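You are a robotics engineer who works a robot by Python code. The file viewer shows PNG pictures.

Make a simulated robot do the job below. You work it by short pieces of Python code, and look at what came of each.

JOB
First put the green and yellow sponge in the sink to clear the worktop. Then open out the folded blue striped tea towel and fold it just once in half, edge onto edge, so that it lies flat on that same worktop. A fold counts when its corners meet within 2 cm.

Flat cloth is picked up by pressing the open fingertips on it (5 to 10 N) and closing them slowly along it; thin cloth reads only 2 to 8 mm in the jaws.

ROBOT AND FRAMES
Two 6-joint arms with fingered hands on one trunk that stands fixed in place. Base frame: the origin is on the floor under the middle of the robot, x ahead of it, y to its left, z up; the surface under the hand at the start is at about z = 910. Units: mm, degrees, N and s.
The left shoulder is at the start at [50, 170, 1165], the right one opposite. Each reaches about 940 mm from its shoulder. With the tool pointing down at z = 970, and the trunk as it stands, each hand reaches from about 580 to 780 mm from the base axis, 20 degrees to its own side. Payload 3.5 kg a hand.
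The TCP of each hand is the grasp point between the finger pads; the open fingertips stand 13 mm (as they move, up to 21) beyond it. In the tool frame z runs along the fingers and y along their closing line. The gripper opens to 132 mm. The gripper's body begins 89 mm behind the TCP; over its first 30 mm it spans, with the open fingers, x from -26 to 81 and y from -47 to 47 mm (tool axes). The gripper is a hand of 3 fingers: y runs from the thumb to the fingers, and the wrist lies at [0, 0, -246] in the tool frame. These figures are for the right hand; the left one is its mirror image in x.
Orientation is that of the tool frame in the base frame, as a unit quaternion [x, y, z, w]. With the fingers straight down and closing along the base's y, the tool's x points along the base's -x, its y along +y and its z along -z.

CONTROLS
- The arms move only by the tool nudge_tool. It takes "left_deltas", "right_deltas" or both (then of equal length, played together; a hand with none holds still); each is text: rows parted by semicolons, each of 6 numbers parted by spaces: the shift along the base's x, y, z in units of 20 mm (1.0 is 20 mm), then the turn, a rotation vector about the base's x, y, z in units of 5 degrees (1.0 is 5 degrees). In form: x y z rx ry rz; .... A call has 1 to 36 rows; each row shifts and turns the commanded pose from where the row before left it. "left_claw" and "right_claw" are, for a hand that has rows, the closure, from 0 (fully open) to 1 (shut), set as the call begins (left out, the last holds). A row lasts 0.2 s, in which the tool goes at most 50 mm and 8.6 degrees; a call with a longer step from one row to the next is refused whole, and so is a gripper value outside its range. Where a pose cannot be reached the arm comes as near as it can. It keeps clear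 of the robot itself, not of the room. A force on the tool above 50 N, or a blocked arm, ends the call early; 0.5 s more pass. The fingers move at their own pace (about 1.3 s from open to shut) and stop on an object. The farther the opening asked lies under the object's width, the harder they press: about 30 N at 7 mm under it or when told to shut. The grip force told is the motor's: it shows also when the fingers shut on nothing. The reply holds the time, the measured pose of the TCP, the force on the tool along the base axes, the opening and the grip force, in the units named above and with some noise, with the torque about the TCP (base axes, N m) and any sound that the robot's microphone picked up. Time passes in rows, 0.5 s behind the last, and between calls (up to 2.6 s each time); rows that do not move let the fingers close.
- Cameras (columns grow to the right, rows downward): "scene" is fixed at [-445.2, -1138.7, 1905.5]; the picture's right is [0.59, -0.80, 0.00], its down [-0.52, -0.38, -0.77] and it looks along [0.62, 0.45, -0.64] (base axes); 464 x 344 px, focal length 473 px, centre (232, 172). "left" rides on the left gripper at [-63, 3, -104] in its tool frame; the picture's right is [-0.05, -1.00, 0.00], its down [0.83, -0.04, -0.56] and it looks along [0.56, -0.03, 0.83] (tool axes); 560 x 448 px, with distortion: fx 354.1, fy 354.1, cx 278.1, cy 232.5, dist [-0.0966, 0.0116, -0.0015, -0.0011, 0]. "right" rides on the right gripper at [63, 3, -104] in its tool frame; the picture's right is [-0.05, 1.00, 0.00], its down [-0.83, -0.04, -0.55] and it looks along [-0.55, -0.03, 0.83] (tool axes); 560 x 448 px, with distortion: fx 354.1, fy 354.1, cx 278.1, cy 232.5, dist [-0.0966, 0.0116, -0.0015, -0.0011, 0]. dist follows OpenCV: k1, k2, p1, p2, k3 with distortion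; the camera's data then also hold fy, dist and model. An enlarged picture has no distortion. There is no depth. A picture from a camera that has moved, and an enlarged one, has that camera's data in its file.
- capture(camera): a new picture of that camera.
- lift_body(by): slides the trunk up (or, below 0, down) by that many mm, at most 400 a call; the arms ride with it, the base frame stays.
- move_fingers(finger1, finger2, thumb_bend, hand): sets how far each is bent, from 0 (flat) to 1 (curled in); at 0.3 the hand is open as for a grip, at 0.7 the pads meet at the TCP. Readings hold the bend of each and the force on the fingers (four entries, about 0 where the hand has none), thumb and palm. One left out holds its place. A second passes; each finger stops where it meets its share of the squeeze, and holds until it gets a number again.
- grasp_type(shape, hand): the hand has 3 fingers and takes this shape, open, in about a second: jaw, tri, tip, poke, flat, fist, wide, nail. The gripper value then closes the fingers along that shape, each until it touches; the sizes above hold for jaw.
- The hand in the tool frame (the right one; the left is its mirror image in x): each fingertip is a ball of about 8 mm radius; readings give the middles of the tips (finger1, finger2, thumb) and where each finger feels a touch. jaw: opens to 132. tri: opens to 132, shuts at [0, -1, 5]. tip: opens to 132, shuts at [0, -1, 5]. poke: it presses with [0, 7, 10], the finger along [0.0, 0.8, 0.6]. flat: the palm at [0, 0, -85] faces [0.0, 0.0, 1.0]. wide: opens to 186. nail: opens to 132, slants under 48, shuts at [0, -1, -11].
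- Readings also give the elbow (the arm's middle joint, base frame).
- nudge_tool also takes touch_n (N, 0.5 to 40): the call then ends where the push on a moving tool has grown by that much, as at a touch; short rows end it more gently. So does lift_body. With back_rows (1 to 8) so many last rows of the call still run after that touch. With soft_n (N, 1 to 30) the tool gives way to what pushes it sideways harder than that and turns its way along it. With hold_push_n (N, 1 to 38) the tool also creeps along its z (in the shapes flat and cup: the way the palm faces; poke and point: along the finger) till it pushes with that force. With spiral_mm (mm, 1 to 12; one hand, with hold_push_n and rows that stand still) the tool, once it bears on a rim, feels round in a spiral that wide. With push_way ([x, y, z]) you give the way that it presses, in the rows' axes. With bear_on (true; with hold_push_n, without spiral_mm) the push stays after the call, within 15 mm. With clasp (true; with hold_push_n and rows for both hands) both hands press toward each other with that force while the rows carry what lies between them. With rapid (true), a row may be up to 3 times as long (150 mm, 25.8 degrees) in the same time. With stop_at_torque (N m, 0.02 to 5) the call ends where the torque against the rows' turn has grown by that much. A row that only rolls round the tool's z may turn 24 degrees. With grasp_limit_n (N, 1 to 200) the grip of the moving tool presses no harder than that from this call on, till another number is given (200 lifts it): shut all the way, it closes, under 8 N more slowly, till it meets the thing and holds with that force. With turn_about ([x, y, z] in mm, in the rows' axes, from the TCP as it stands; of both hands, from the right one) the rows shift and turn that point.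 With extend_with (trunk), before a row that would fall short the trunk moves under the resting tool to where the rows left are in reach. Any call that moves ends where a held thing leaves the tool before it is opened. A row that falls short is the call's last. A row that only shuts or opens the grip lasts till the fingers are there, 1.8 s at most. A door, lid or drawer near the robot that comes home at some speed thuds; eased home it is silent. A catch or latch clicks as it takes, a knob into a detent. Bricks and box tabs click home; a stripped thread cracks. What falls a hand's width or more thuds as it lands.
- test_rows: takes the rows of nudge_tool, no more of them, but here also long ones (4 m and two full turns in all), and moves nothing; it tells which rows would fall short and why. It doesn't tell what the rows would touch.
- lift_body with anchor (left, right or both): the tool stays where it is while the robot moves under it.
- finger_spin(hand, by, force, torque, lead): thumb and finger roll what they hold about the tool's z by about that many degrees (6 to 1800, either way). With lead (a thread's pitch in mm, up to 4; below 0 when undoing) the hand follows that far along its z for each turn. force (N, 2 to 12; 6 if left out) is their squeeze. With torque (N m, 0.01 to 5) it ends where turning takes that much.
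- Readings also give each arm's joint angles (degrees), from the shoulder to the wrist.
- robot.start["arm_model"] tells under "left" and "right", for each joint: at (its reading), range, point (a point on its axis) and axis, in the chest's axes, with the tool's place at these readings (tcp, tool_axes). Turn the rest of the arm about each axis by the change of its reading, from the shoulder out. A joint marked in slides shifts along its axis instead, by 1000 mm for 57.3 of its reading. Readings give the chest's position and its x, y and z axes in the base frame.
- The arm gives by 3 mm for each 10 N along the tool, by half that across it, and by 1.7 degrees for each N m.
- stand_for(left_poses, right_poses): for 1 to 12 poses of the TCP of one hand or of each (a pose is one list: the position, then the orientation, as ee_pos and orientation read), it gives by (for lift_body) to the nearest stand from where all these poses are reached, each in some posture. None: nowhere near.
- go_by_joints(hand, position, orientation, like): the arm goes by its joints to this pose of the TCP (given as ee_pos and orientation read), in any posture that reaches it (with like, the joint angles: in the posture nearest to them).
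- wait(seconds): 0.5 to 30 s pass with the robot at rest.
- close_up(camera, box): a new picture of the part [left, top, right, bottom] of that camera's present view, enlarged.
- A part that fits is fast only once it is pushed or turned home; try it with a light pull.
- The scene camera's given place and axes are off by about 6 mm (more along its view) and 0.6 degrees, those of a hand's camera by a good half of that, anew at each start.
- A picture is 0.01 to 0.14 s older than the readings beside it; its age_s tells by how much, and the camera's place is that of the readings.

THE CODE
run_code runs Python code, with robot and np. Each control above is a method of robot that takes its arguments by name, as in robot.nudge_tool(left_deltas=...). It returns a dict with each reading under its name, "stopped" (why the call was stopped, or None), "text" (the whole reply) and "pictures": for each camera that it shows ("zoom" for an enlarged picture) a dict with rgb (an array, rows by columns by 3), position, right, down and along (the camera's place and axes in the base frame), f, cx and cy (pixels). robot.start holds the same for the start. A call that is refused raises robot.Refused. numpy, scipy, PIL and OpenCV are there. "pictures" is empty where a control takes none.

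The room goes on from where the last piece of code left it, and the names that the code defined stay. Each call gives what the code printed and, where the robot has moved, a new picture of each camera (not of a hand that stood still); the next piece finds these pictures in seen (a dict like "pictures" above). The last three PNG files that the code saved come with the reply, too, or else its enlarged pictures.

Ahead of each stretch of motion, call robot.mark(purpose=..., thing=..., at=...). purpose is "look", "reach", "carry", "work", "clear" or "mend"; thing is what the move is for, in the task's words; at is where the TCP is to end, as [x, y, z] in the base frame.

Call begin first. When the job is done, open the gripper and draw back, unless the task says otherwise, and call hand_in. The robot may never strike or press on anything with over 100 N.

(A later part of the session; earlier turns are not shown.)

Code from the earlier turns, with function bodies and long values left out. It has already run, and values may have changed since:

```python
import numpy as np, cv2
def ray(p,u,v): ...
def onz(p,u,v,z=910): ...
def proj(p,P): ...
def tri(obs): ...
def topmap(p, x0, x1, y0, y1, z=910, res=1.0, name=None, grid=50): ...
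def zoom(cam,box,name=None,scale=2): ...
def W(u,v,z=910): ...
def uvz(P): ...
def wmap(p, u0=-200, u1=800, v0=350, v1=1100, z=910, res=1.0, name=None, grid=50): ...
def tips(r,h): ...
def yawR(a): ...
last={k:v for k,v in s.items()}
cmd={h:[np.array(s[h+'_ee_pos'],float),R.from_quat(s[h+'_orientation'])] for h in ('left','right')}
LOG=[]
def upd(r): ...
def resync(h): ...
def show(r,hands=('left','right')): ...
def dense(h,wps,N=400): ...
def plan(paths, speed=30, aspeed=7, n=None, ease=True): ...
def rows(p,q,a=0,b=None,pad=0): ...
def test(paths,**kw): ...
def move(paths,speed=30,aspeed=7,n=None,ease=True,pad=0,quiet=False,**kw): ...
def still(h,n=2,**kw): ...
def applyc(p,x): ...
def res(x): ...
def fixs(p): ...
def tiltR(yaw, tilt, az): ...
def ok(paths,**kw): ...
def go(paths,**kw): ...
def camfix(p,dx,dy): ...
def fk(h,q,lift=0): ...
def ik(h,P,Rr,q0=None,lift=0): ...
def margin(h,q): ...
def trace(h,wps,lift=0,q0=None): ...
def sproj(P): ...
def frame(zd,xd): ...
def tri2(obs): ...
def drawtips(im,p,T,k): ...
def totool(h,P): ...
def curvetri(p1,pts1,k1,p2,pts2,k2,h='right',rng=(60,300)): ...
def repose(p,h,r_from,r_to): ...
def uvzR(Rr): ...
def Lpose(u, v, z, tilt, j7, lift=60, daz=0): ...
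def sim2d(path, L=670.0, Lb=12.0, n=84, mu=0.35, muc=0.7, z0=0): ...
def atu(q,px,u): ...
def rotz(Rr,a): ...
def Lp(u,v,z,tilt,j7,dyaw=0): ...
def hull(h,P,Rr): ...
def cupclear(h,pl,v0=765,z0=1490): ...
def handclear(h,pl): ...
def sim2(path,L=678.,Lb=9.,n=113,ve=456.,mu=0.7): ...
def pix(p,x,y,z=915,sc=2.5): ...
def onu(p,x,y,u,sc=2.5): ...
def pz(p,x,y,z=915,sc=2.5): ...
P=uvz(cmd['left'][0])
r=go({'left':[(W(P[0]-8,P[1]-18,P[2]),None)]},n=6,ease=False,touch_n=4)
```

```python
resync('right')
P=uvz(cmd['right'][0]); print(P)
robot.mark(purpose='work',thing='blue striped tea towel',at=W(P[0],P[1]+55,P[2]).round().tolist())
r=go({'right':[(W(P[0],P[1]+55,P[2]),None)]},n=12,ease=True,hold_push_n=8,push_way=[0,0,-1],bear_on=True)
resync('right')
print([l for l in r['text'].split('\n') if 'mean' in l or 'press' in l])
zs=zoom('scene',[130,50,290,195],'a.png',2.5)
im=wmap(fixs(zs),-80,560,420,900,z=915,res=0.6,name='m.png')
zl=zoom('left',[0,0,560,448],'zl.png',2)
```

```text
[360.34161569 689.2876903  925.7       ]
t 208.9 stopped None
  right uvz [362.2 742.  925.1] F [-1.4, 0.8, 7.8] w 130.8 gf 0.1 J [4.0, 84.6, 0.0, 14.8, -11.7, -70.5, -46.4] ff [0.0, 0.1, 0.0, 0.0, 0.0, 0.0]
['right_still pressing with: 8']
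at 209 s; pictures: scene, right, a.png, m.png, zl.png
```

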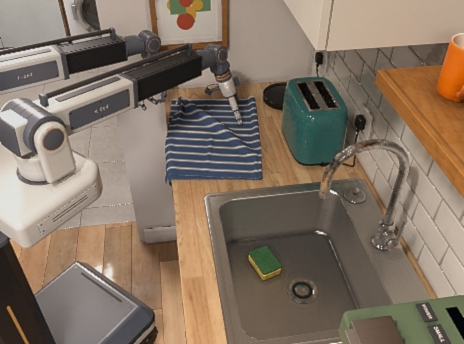

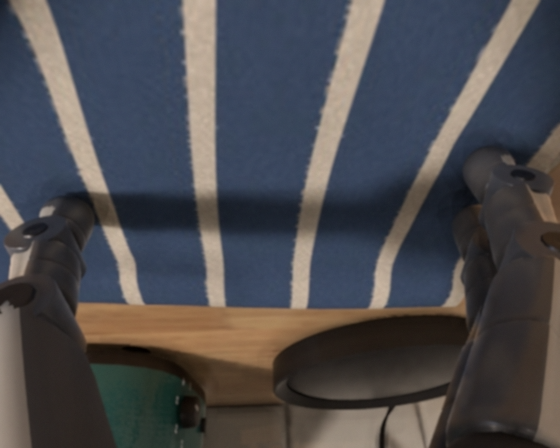

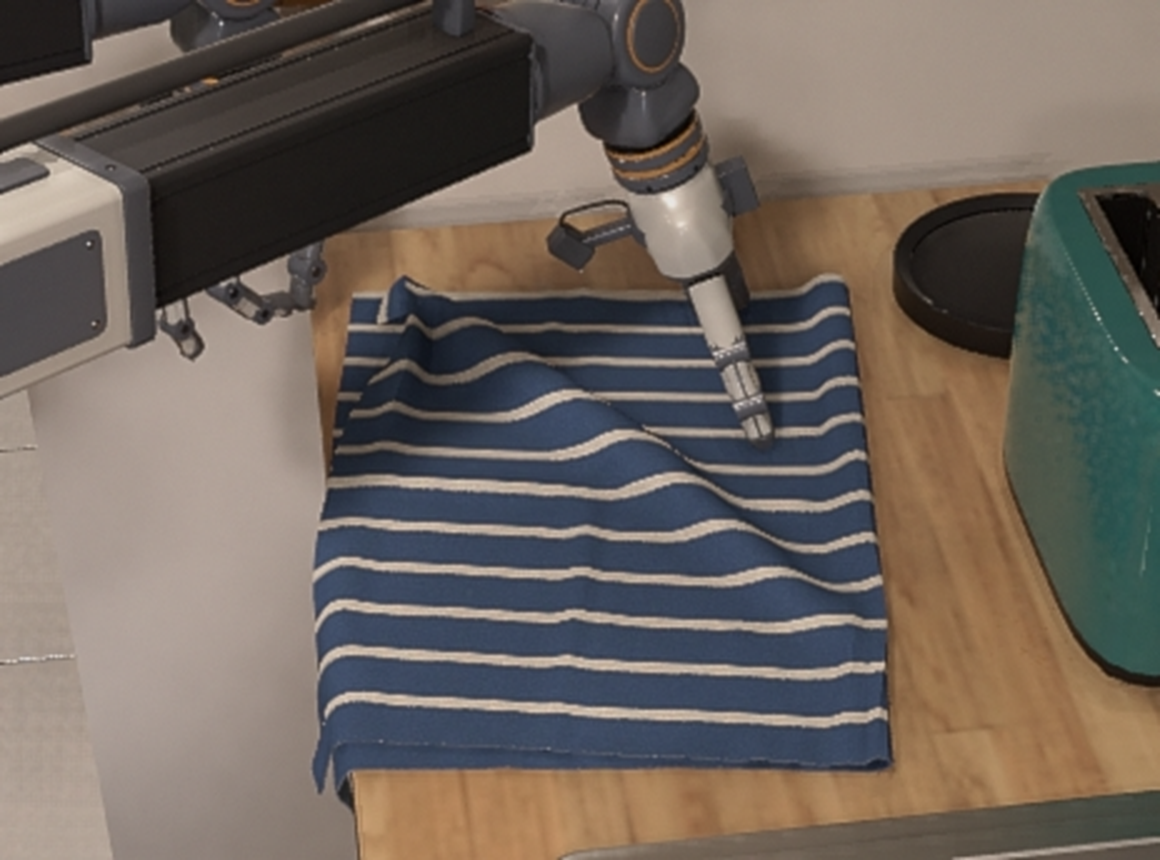

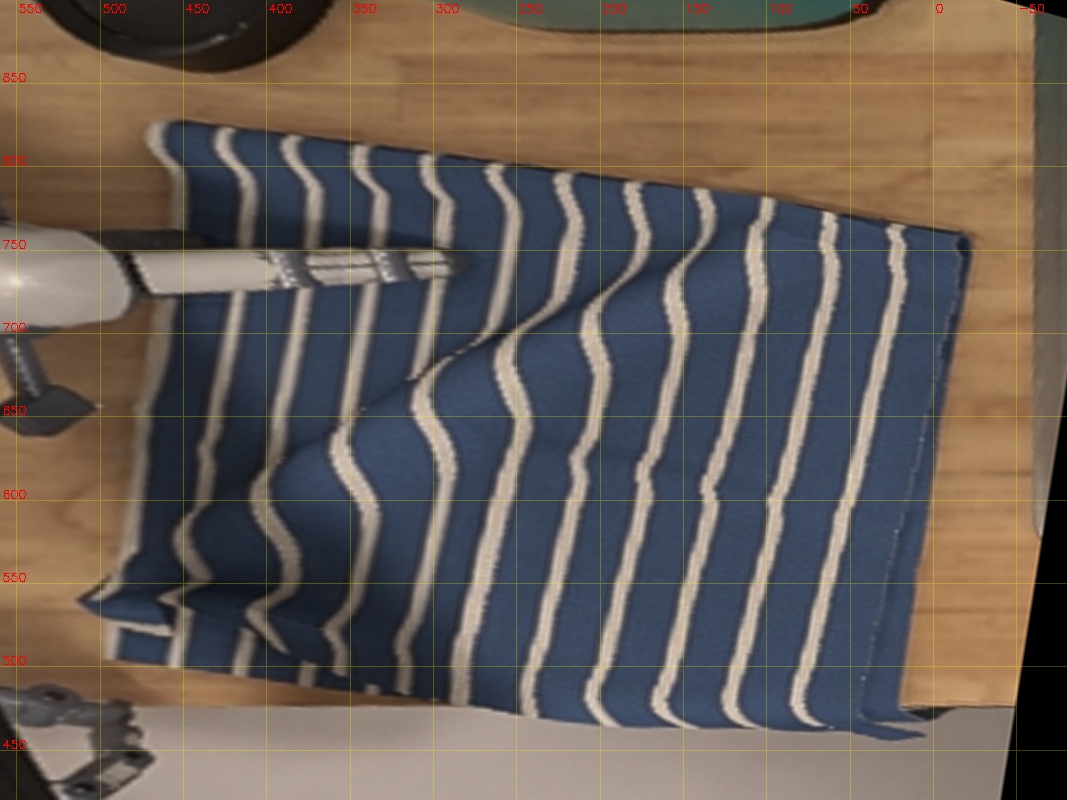

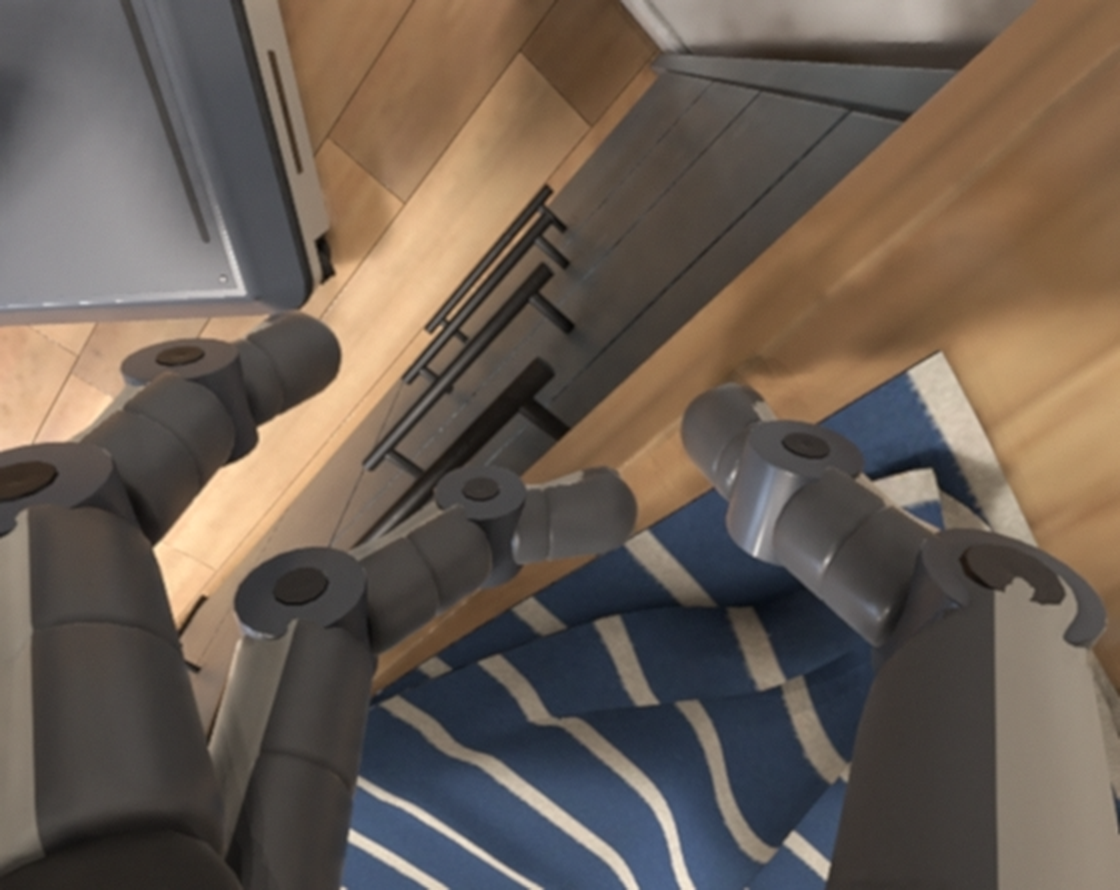

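```python
Rs=frame((0.14,-0.02,-1),(0,-1,0))
TH=np.array([0,-75,4.])
def thumbpose(u,v,z,Rr): return (W(u,v,z)-Rr.apply(TH),Rr)
RW=[(W(355,738,965),frame((0.02,0.31,-1),(0,-1,0))),(W(200,720,975),frame((0.1,0.1,-1),(0,-1,0))),thumbpose(25,715,938,Rs)]
Rl0=Lpose(437,456,950,0,-165)[1]
LW=[(W(439,450,950),None),(W(437,453,958),Rl0),thumbpose(487,511,954,Rl0)]
trace('right',RW,60); print(uvz(LW[-1][0]))
robot.mark(purpose='reach',thing='blue striped tea towel',at=RW[-1][0].round().tolist())
r=go({'right':RW,'left':LW},speed=28,aspeed=6,left_claw=0.0)
print('right tips',[uvz(t).round(1) for t in tips(last,'right')]); print('left tips',[uvz(t).round(1) for t in tips(last,'left')])
zs=zoom('scene',[130,50,290,195],'a.png',2.5)
z2=zoom('scene',[160,88,205,128],'z2.png',2.5)
zl=zoom('left',[0,0,560,448],'zl.png',2)
```

```text
right [355. 738. 965.] tz [ 0.02  0.3  -0.95] q [  5.  88.  14. -11. -74. -48.] margin 8.3
right [200. 720. 975.] tz [ 0.1   0.1  -0.99] q [ 19.  89.  10.   3. -82. -64.] margin 28.6
right [ 99. 715. 952.] tz [ 0.14 -0.02 -0.99] q [ 30.  87.   9.   8. -86. -76.] margin 28.7
[436.37403694 455.66455147 958.        ]
t 212.1 stopped None
  right uvz [100.  716.9 949.1] F [1.4, -0.3, 0.8] w 130.8 gf 0.0 J [29.9, 87.1, 0.0, 9.4, 7.2, -86.2, -75.9] ff [0.1, 0.1, 0.1, 0.0, 0.1, 0.0]
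  left uvz [436.7 455.1 959.1] F [-0.3, 0.3, -0.4] w 131.7 gf 0.1 J [-17.6, 88.3, 0.0, 10.7, -0.1, -88.2, -165.3] ff [0.1, 0.0, 0.1, 0.0, 0.0, 0.0]
right tips [array([172.9, 704.3, 953.2]), array([173.9, 728.5, 953.5]), array([ 25.9, 718.1, 935.8])]
left tips [array([395.8, 391.8, 954.6]), array([378. , 408.3, 953.9]), array([487.1, 510.1, 955.2])]
at 212 s; pictures: scene, right, left, a.png, z2.png, zl.png
```

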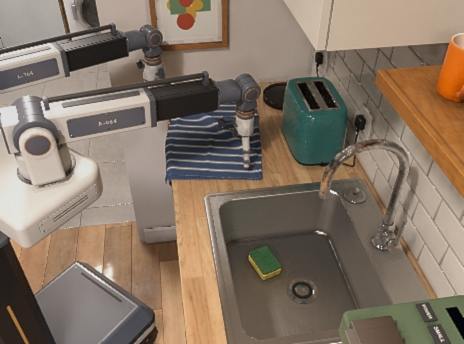

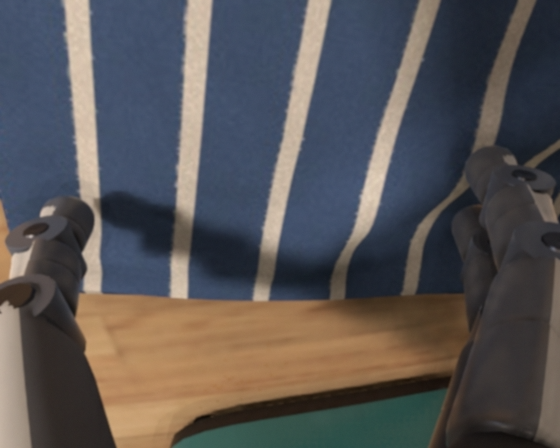

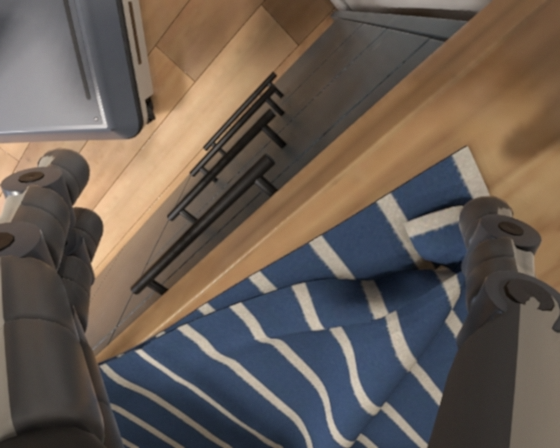

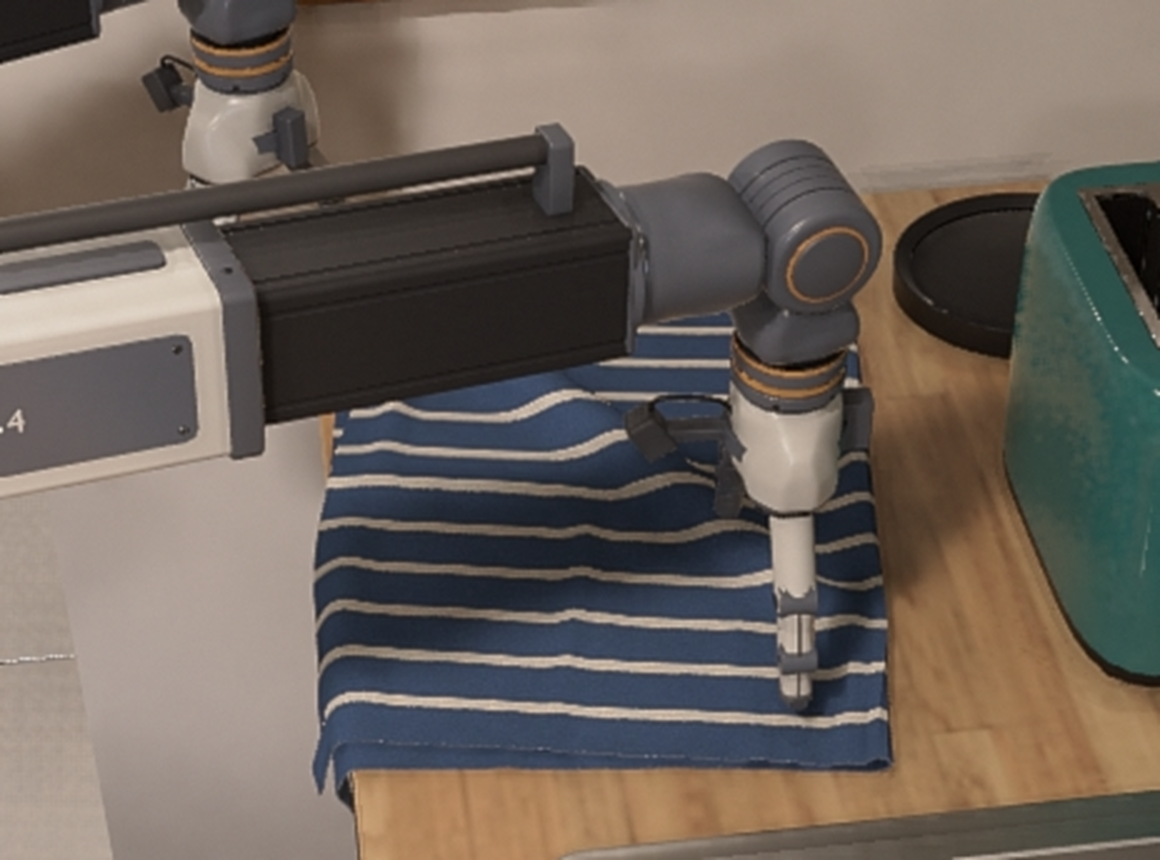

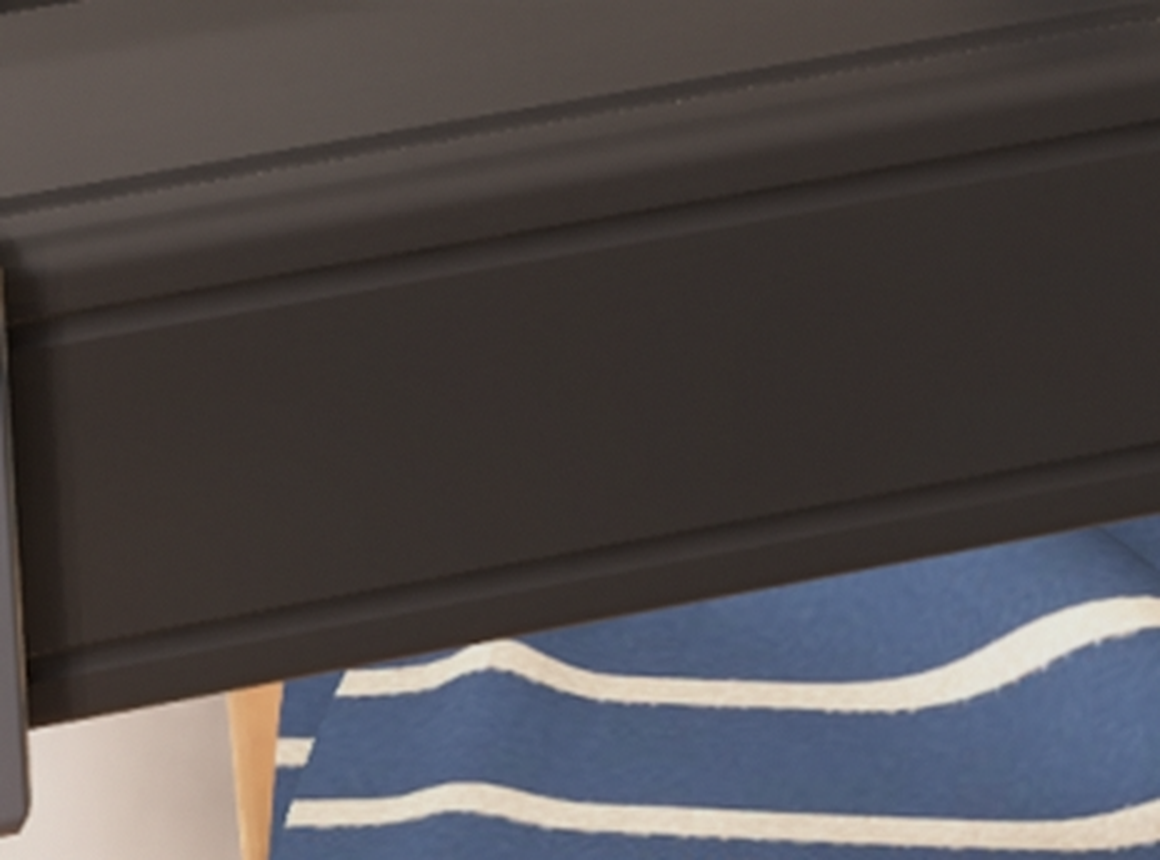

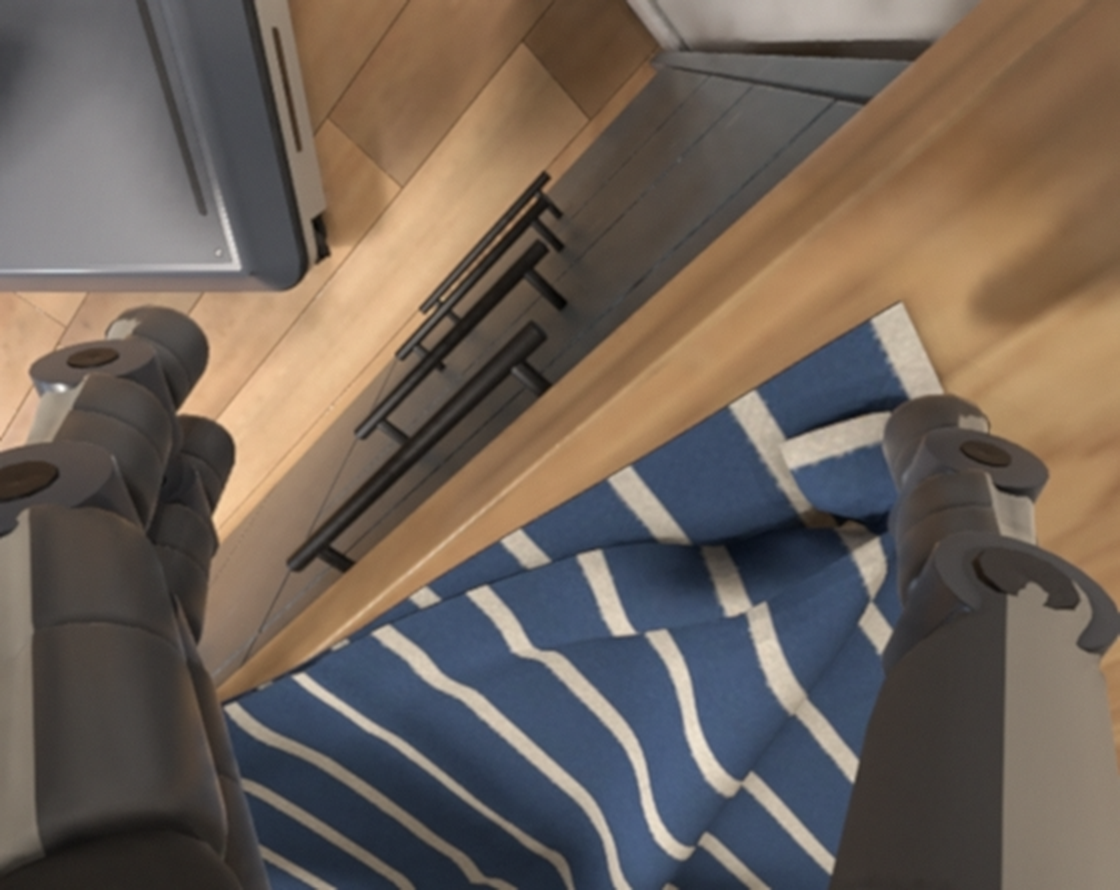

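```python
for n,(x,y,z) in dict(bcorner=(902,302,914),b2=(742,397,914),b3=(620,472,914),flapcorner=(783,443,920),flapedge=(882,412,928),hem3=(712,546,918),hem4=(590,551,918),hem5=(478,589,917),edge=(700,290,913),edge2=(400,572,913)).items():
    print(n,uvz(onz(zl,x/2,y/2,z)).round(1))
print(proj(zl,tips(last,'left'))*2)
zl2=zoom('left',[320,120,540,340],'zl2.png',2)
print(proj(zl2,np.array([W(487,511,914),W(487,511,921)]))*2)
```

```text
bcorner [503.  507.5 914. ]
b2 [460.5 501.6 914. ]
b3 [421.7 496.9 914. ]
flapcorner [460.9 516.9 920. ]
flapedge [484.  520.4 928. ]
hem3 [424.9 534.6 918. ]
hem4 [397.5 510.  918. ]
hem5 [360.5 497.2 917. ]
edge [470.2 471.1 913. ]
edge2 [345.2 476.9 913. ]
[[149.84093306 345.69316266]
 [189.17235392 454.7929572 ]
 [930.44489031 437.5814716 ]]
[[582.86684479 227.41736862]
 [607.02116921 252.71756027]]
at 212 s; pictures: zl2.png
```

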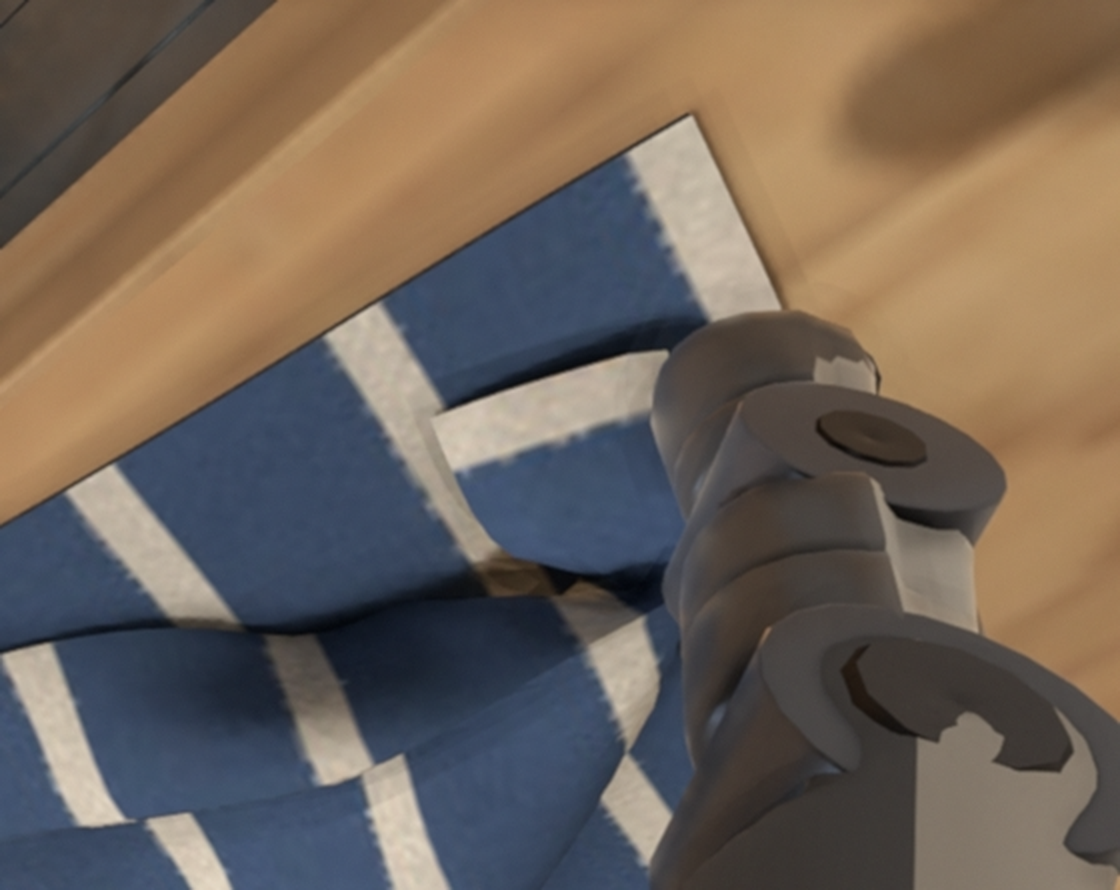

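```python
robot.mark(purpose='work',thing='blue striped tea towel',at=thumbpose(64,788,921,Rs)[0].round().tolist())
r=go({'left':[thumbpose(494,512.5,936,Rl0),thumbpose(494,512.5,925,Rl0)],'right':[thumbpose(25,716,930,Rs),thumbpose(25,716,925,Rs)]},speed=10)
r=still(['left','right'],5,hold_push_n=6,push_way=[0,0,-1],bear_on=True)
print([l for l in r['text'].split('\n') if 'mean' in l or 'press' in l])
print('right tips',[uvz(t).round(1) for t in tips(last,'right')]); print('left tips',[uvz(t).round(1) for t in tips(last,'left')])
resync('right'); resync('left')
T0=uvz(tips(last,'right')[2]); Pv=uvz(tips(last,'left')[2])
def arc(T,Pv,deg):
    a=np.radians(-deg); d=T[:2]-Pv[:2]; return Pv[:2]+np.array([d[0]*np.cos(a)-d[1]*np.sin(a),d[0]*np.sin(a)+d[1]*np.cos(a)])
RW=[]
for dg in (3,6,9):
    e=arc(T0,Pv,dg)-T0[:2]; RW.append((cmd['right'][0]+W(e[0],e[1],0),None)); print(uvz(RW[-1][0]).round(1))
r=go({'right':RW},n=15,hold_push_n=5,push_way=[0,0,-1],bear_on=True); show(r,['left'])
resync('right')
print([l for l in r['text'].split('\n') if 'mean' in l or 'press' in l])
zs=zoom('scene',[130,50,300,195],'a.png',2.5)
im=wmap(fixs(zs),-80,560,420,900,z=915,res=0.6,name='m.png')
zl=zoom('left',[0,0,560,448],'zl.png',2)
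```

```text
t 213.7 stopped None
  left uvz [442.  455.6 930.1] F [0.2, -0.7, 0.1] w 131.7 gf 0.0 J [-17.1, 85.5, 0.0, 11.0, -0.1, -85.5, -165.7] ff [0.1, 0.0, 0.1, 0.0, 0.0, 0.1]
  right uvz [ 98.4 717.2 935.4] F [-0.1, -0.1, -0.3] w 130.8 gf 0.2 J [29.9, 85.8, 0.0, 9.6, 7.1, -84.9, -76.0] ff [0.1, 0.1, 0.0, 0.0, 0.0, 0.0]
t 215.2 stopped None
  left uvz [442.9 456.  921.1] F [-0.4, -0.4, 4.2] w 131.7 gf 0.0 J [-17.1, 84.8, 0.0, 11.0, -0.2, -84.1, -165.8] ff [0.0, 0.0, 0.0, 0.0, 0.0, 0.0]
  right uvz [ 99.1 717.1 932.6] F [1.4, 0.2, 5.1] w 131.7 gf 0.1 J [29.7, 85.5, 0.0, 9.6, 6.6, -84.6, -75.8] ff [0.0, 0.1, 0.1, 0.1, 0.0, 0.1]
['left_mean force: [-0.41, -0.14, 1.82]', 'left_still pressing with: 6', 'right_mean force: [0.3, 0.17, 3.75]', 'right_still pressing with: 6']
right tips [array([172. , 704.4, 935.6]), array([173.1, 728.6, 935.9]), array([ 24.1, 717.1, 919.7])]
left tips [array([402. , 392.8, 915.8]), array([384.2, 409.2, 915. ]), array([493.3, 512.6, 918.2])]
[110.4 741.3 932.6]
[123.  765.  932.6]
[136.8 787.9 932.6]
t 219.4 stopped None
  right uvz [134.6 788.  933. ] F [-0.7, 0.7, 4.4] w 131.6 gf 0.0 J [28.1, 85.9, 0.0, 14.1, 6.4, -85.0, -73.8] ff [0.0, 0.1, 0.0, 0.0, 0.0, 0.0]
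t 219.4 stopped None
  left uvz [442.7 456.4 920.7] F [-1.1, 0.9, 7.9] w 131.7 gf 0.1 J [-17.2, 84.7, 0.0, 10.9, -0.4, -83.5, -165.5] ff [0.0, 0.1, 0.1, 0.0, 0.0, 0.0]
['left_still pressing with: 6', 'right_still pressing with: 5']
at 219 s; pictures: scene, right, left, a.png, m.png, zl.png
```

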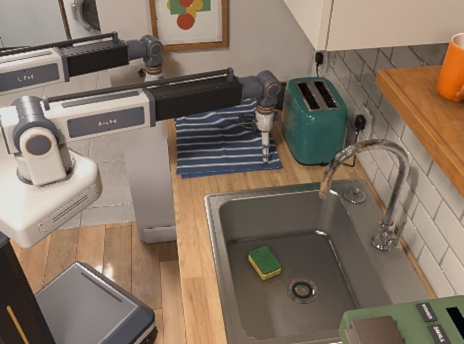

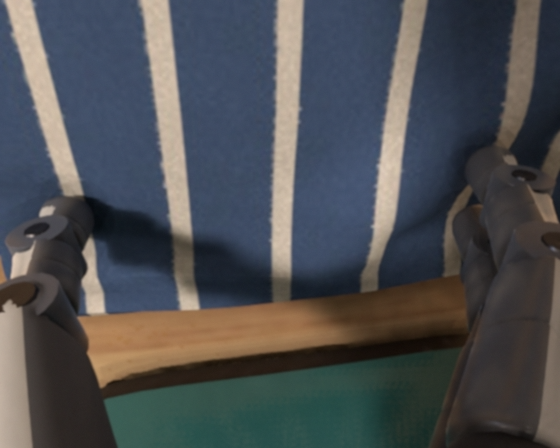

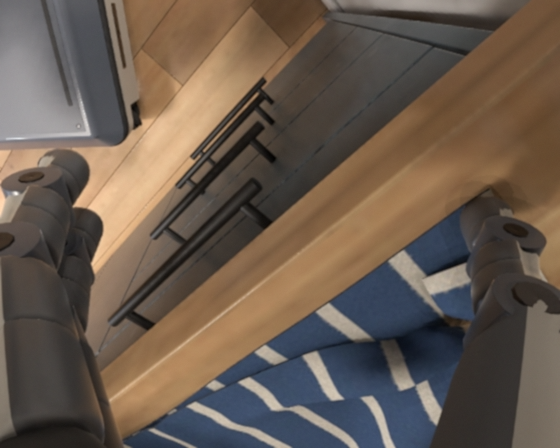

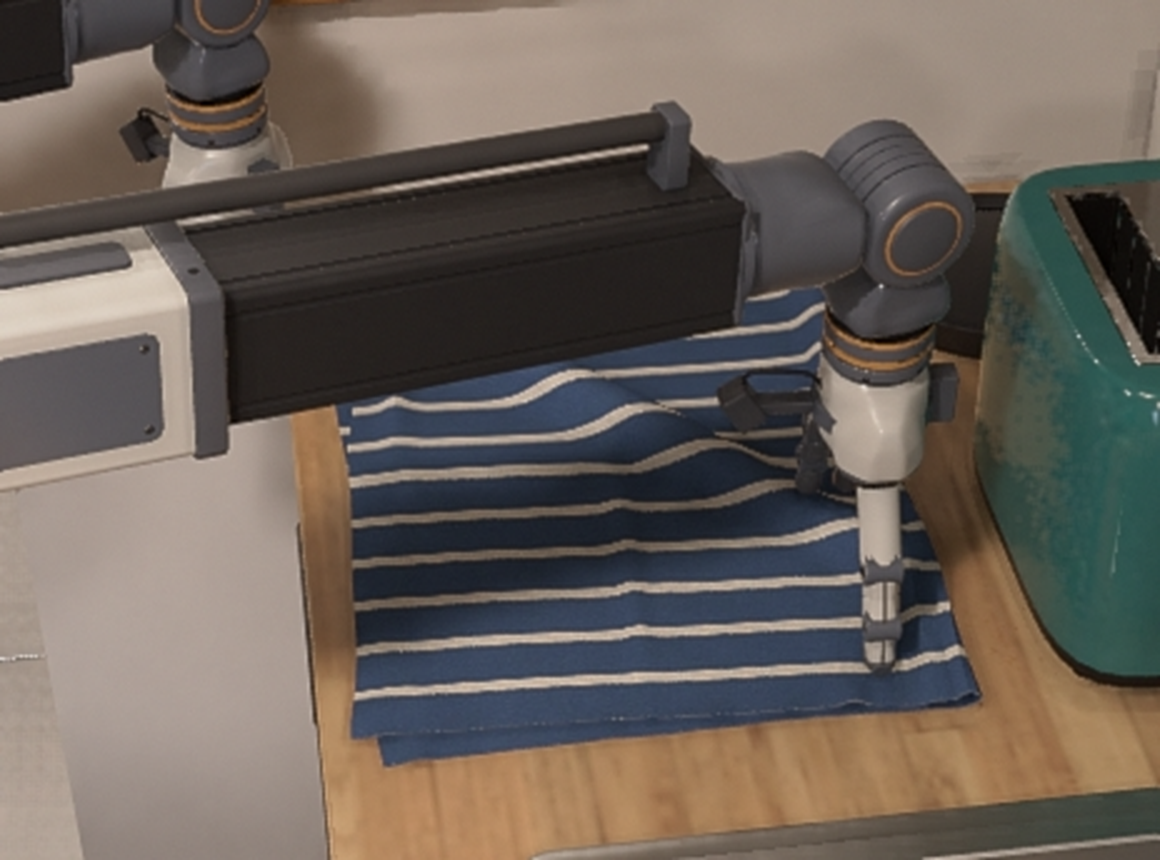

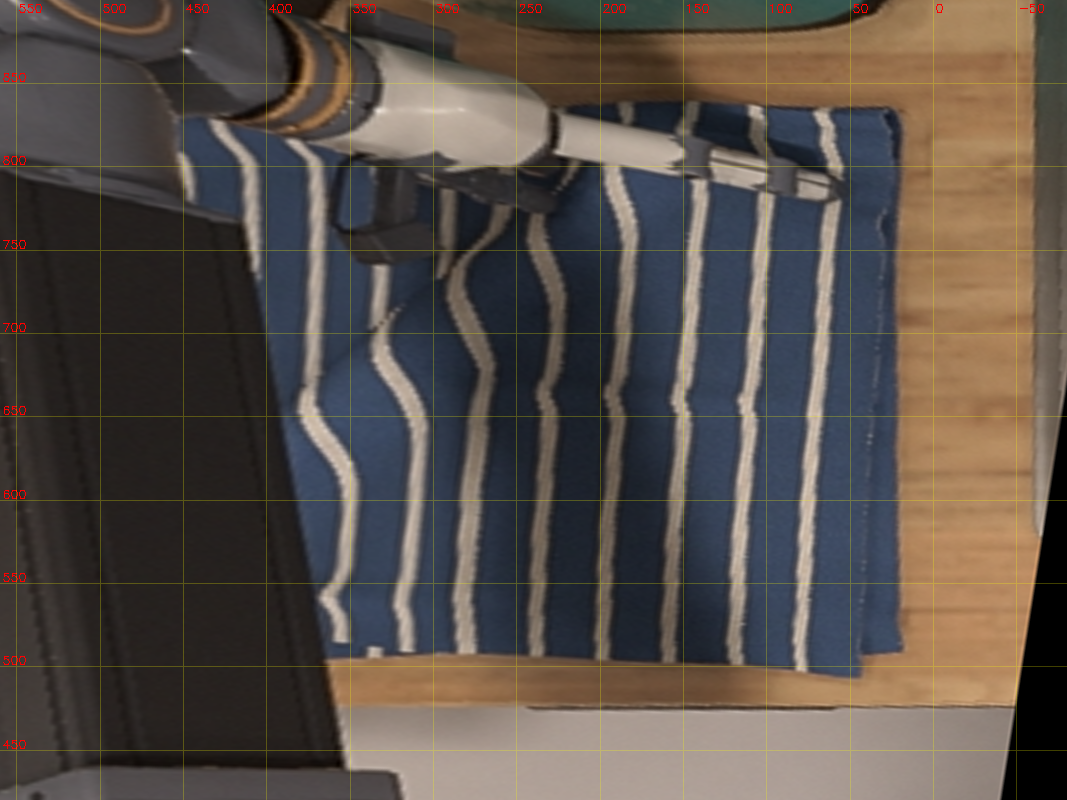

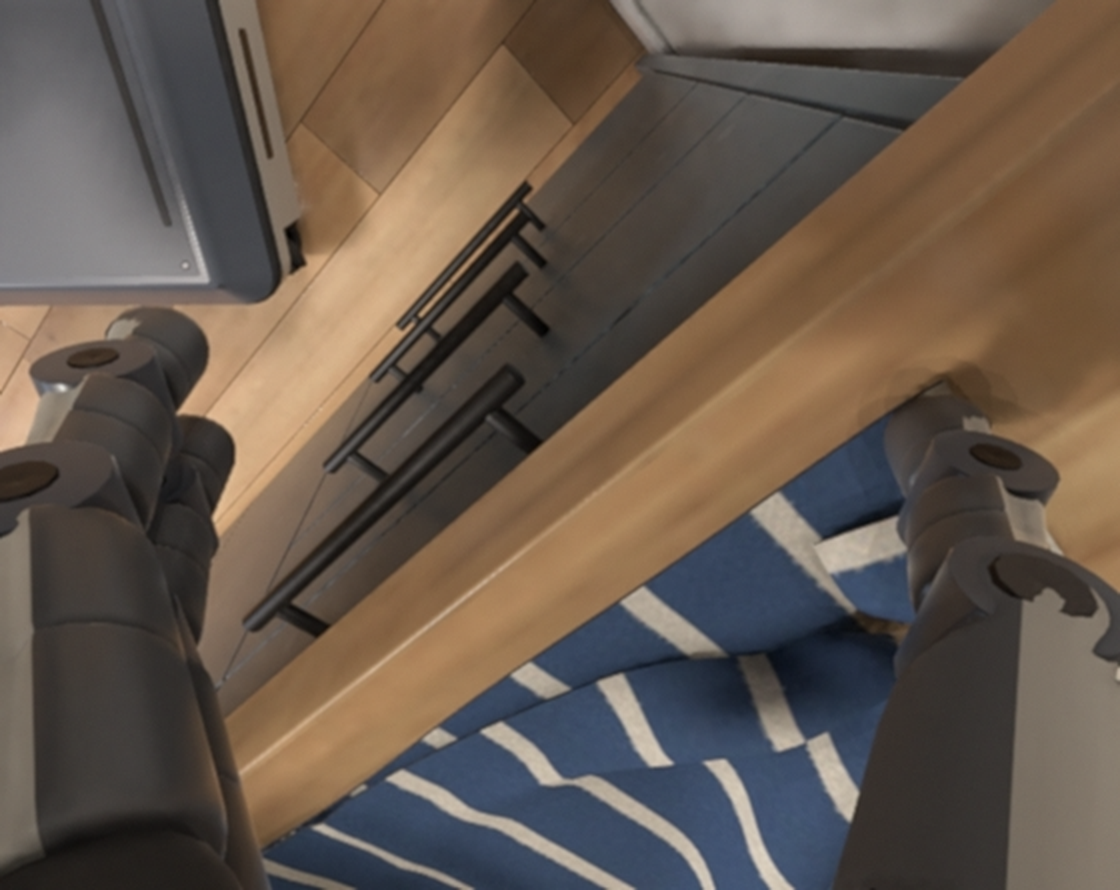

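```python
z0=zoom('scene',[165,150,300,200],'z0.png',2.5)
P=cmd['right'][0]+W(-8.5,11,0)
robot.mark(purpose='work',thing='blue striped tea towel',at=P.round().tolist())
r=go({'right':[(P,None)]},n=5,ease=False,hold_push_n=3.5,push_way=[0,0,-1],bear_on=True); show(r,['left'])
resync('right')
zs=zoom('scene',[130,50,300,195])
z1=zoom('scene',[165,150,300,200],'z1.png',2.5)
im=wmap(fixs(zs),-80,560,420,900,z=915,res=0.6,name='m.png')
```

```text
t 221.0 stopped None
  right uvz [127.6 799.1 931.9] F [0.3, 2.3, 3.2] w 131.7 gf 0.0 J [29.1, 86.1, 0.0, 14.6, 6.6, -85.1, -74.8] ff [0.1, 0.0, 0.0, 0.0, 0.0, 0.0]
t 221.0 stopped None
  left uvz [442.9 456.3 921.1] F [0.1, 0.4, 6.7] w 131.7 gf 0.1 J [-17.2, 84.7, 0.0, 10.9, -0.4, -83.6, -165.6] ff [0.0, 0.0, 0.0, 0.1, 0.1, 0.0]
at 221 s; pictures: scene, right, z0.png, z1.png, m.png
```

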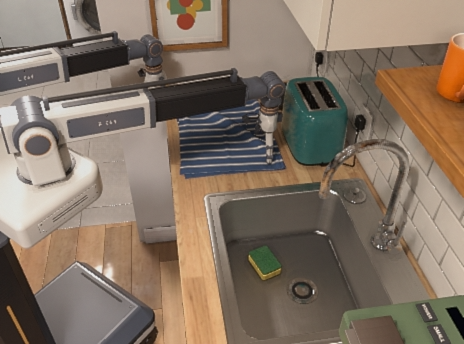

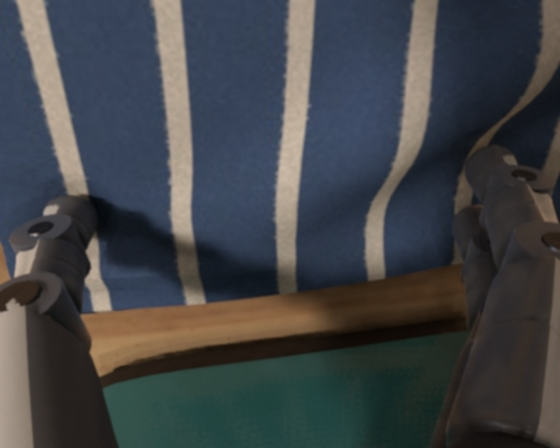

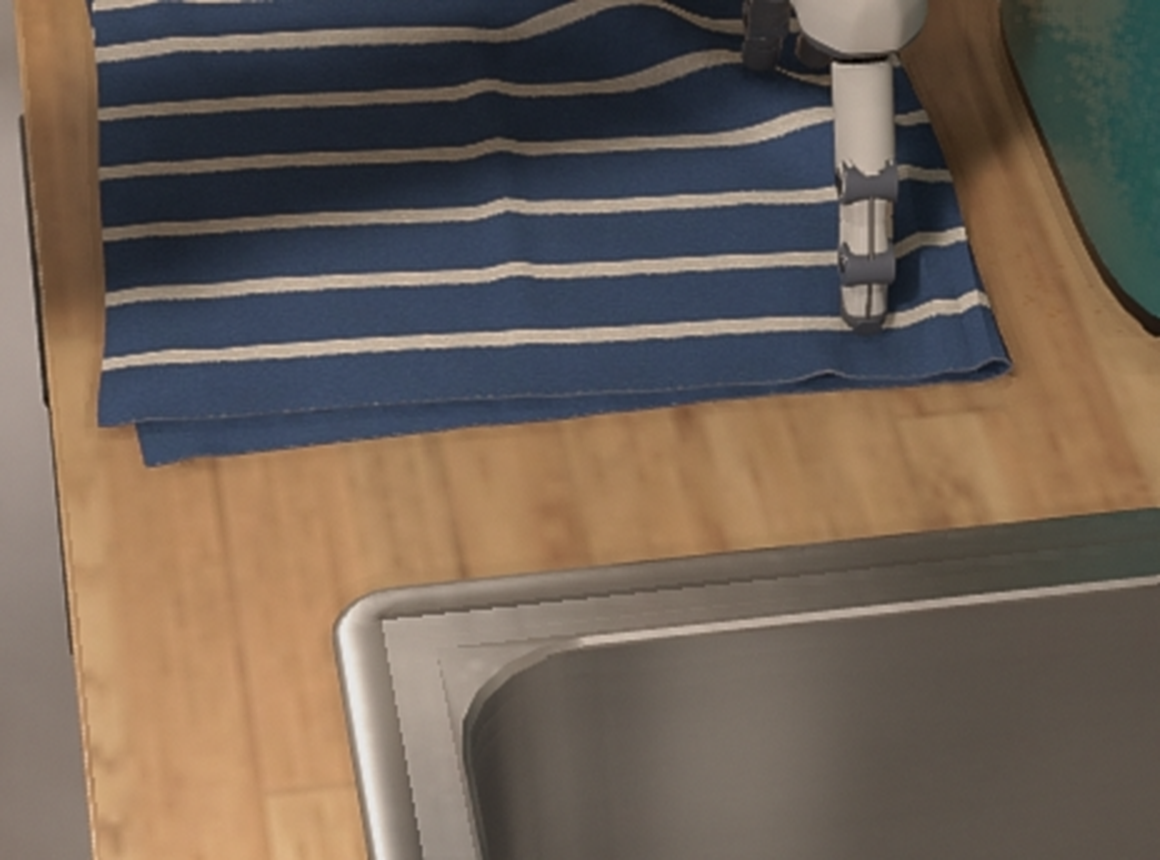

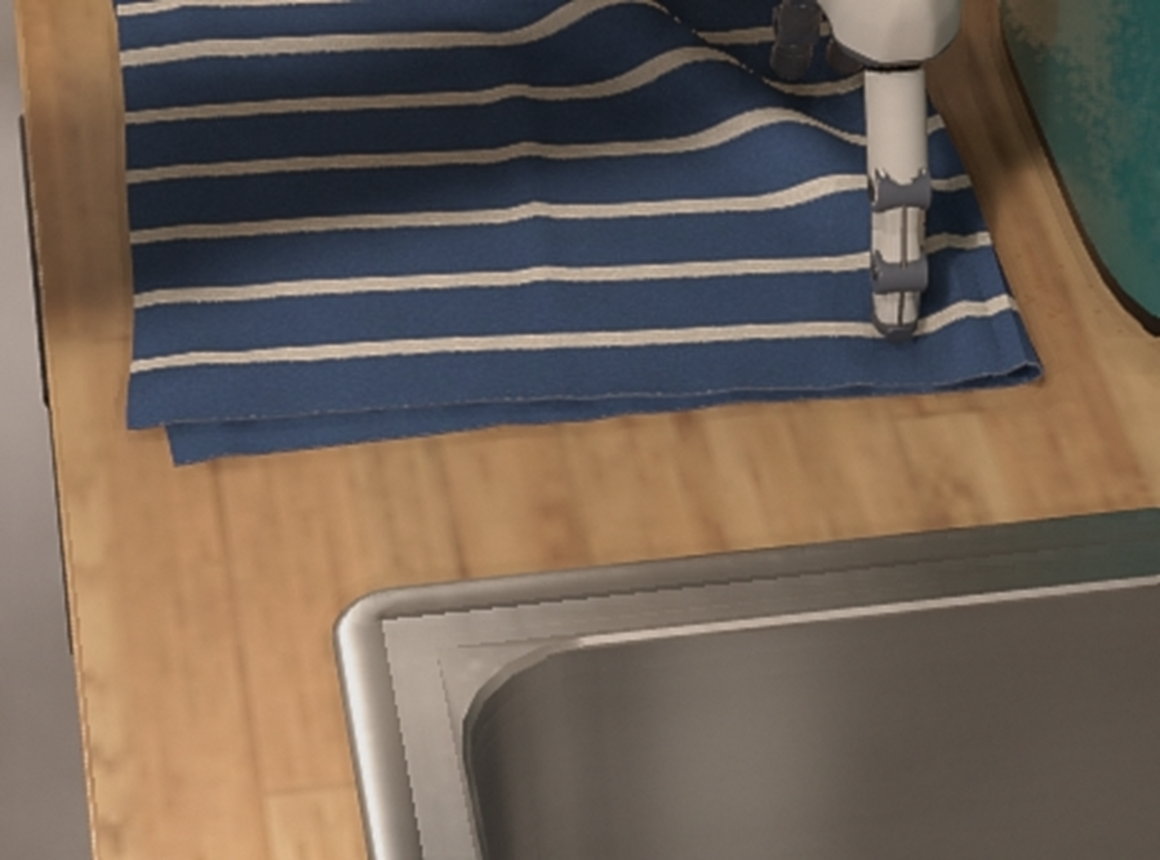

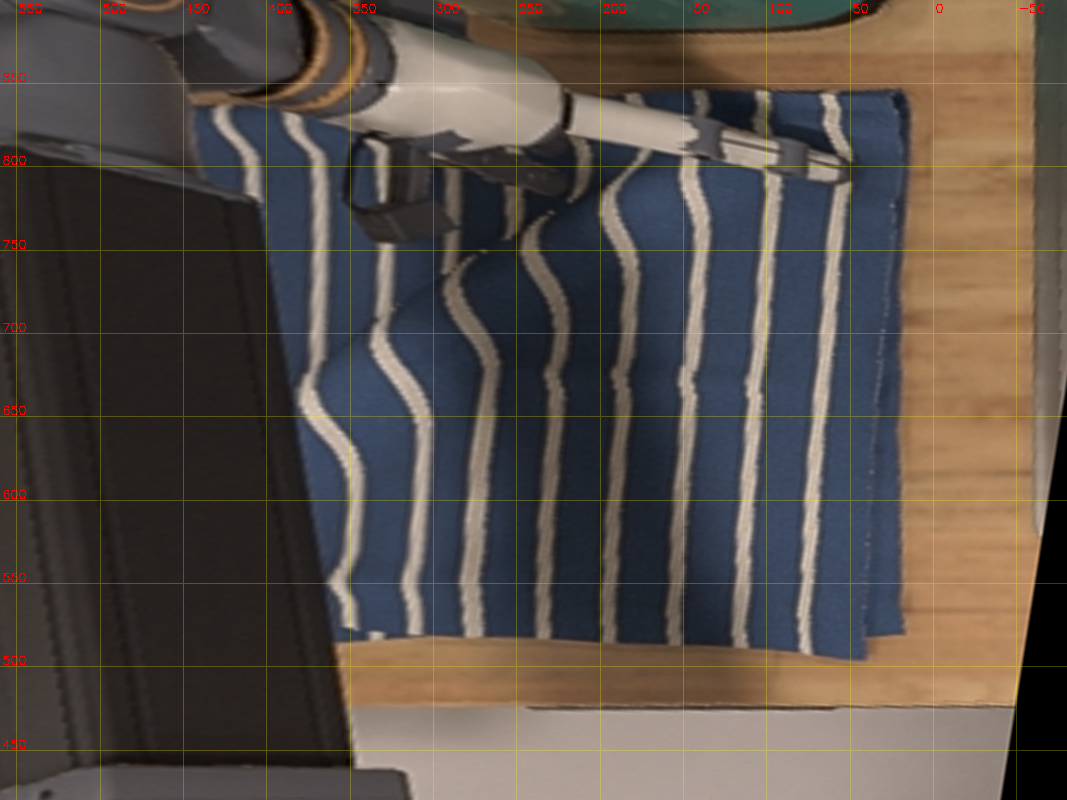

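```python
zl=zoom('left',[0,0,560,448],'zl.png',2)
zl2=zoom('left',[320,140,540,360],'zl2.png',2)
print(proj(zl2,tips(last,'left'))*2)
```

```text
[[-888.75798865  127.92343539]
 [-809.64575979  355.99913526]
 [ 742.35233068  330.34842219]]
at 221 s; pictures: zl.png, zl2.png
```

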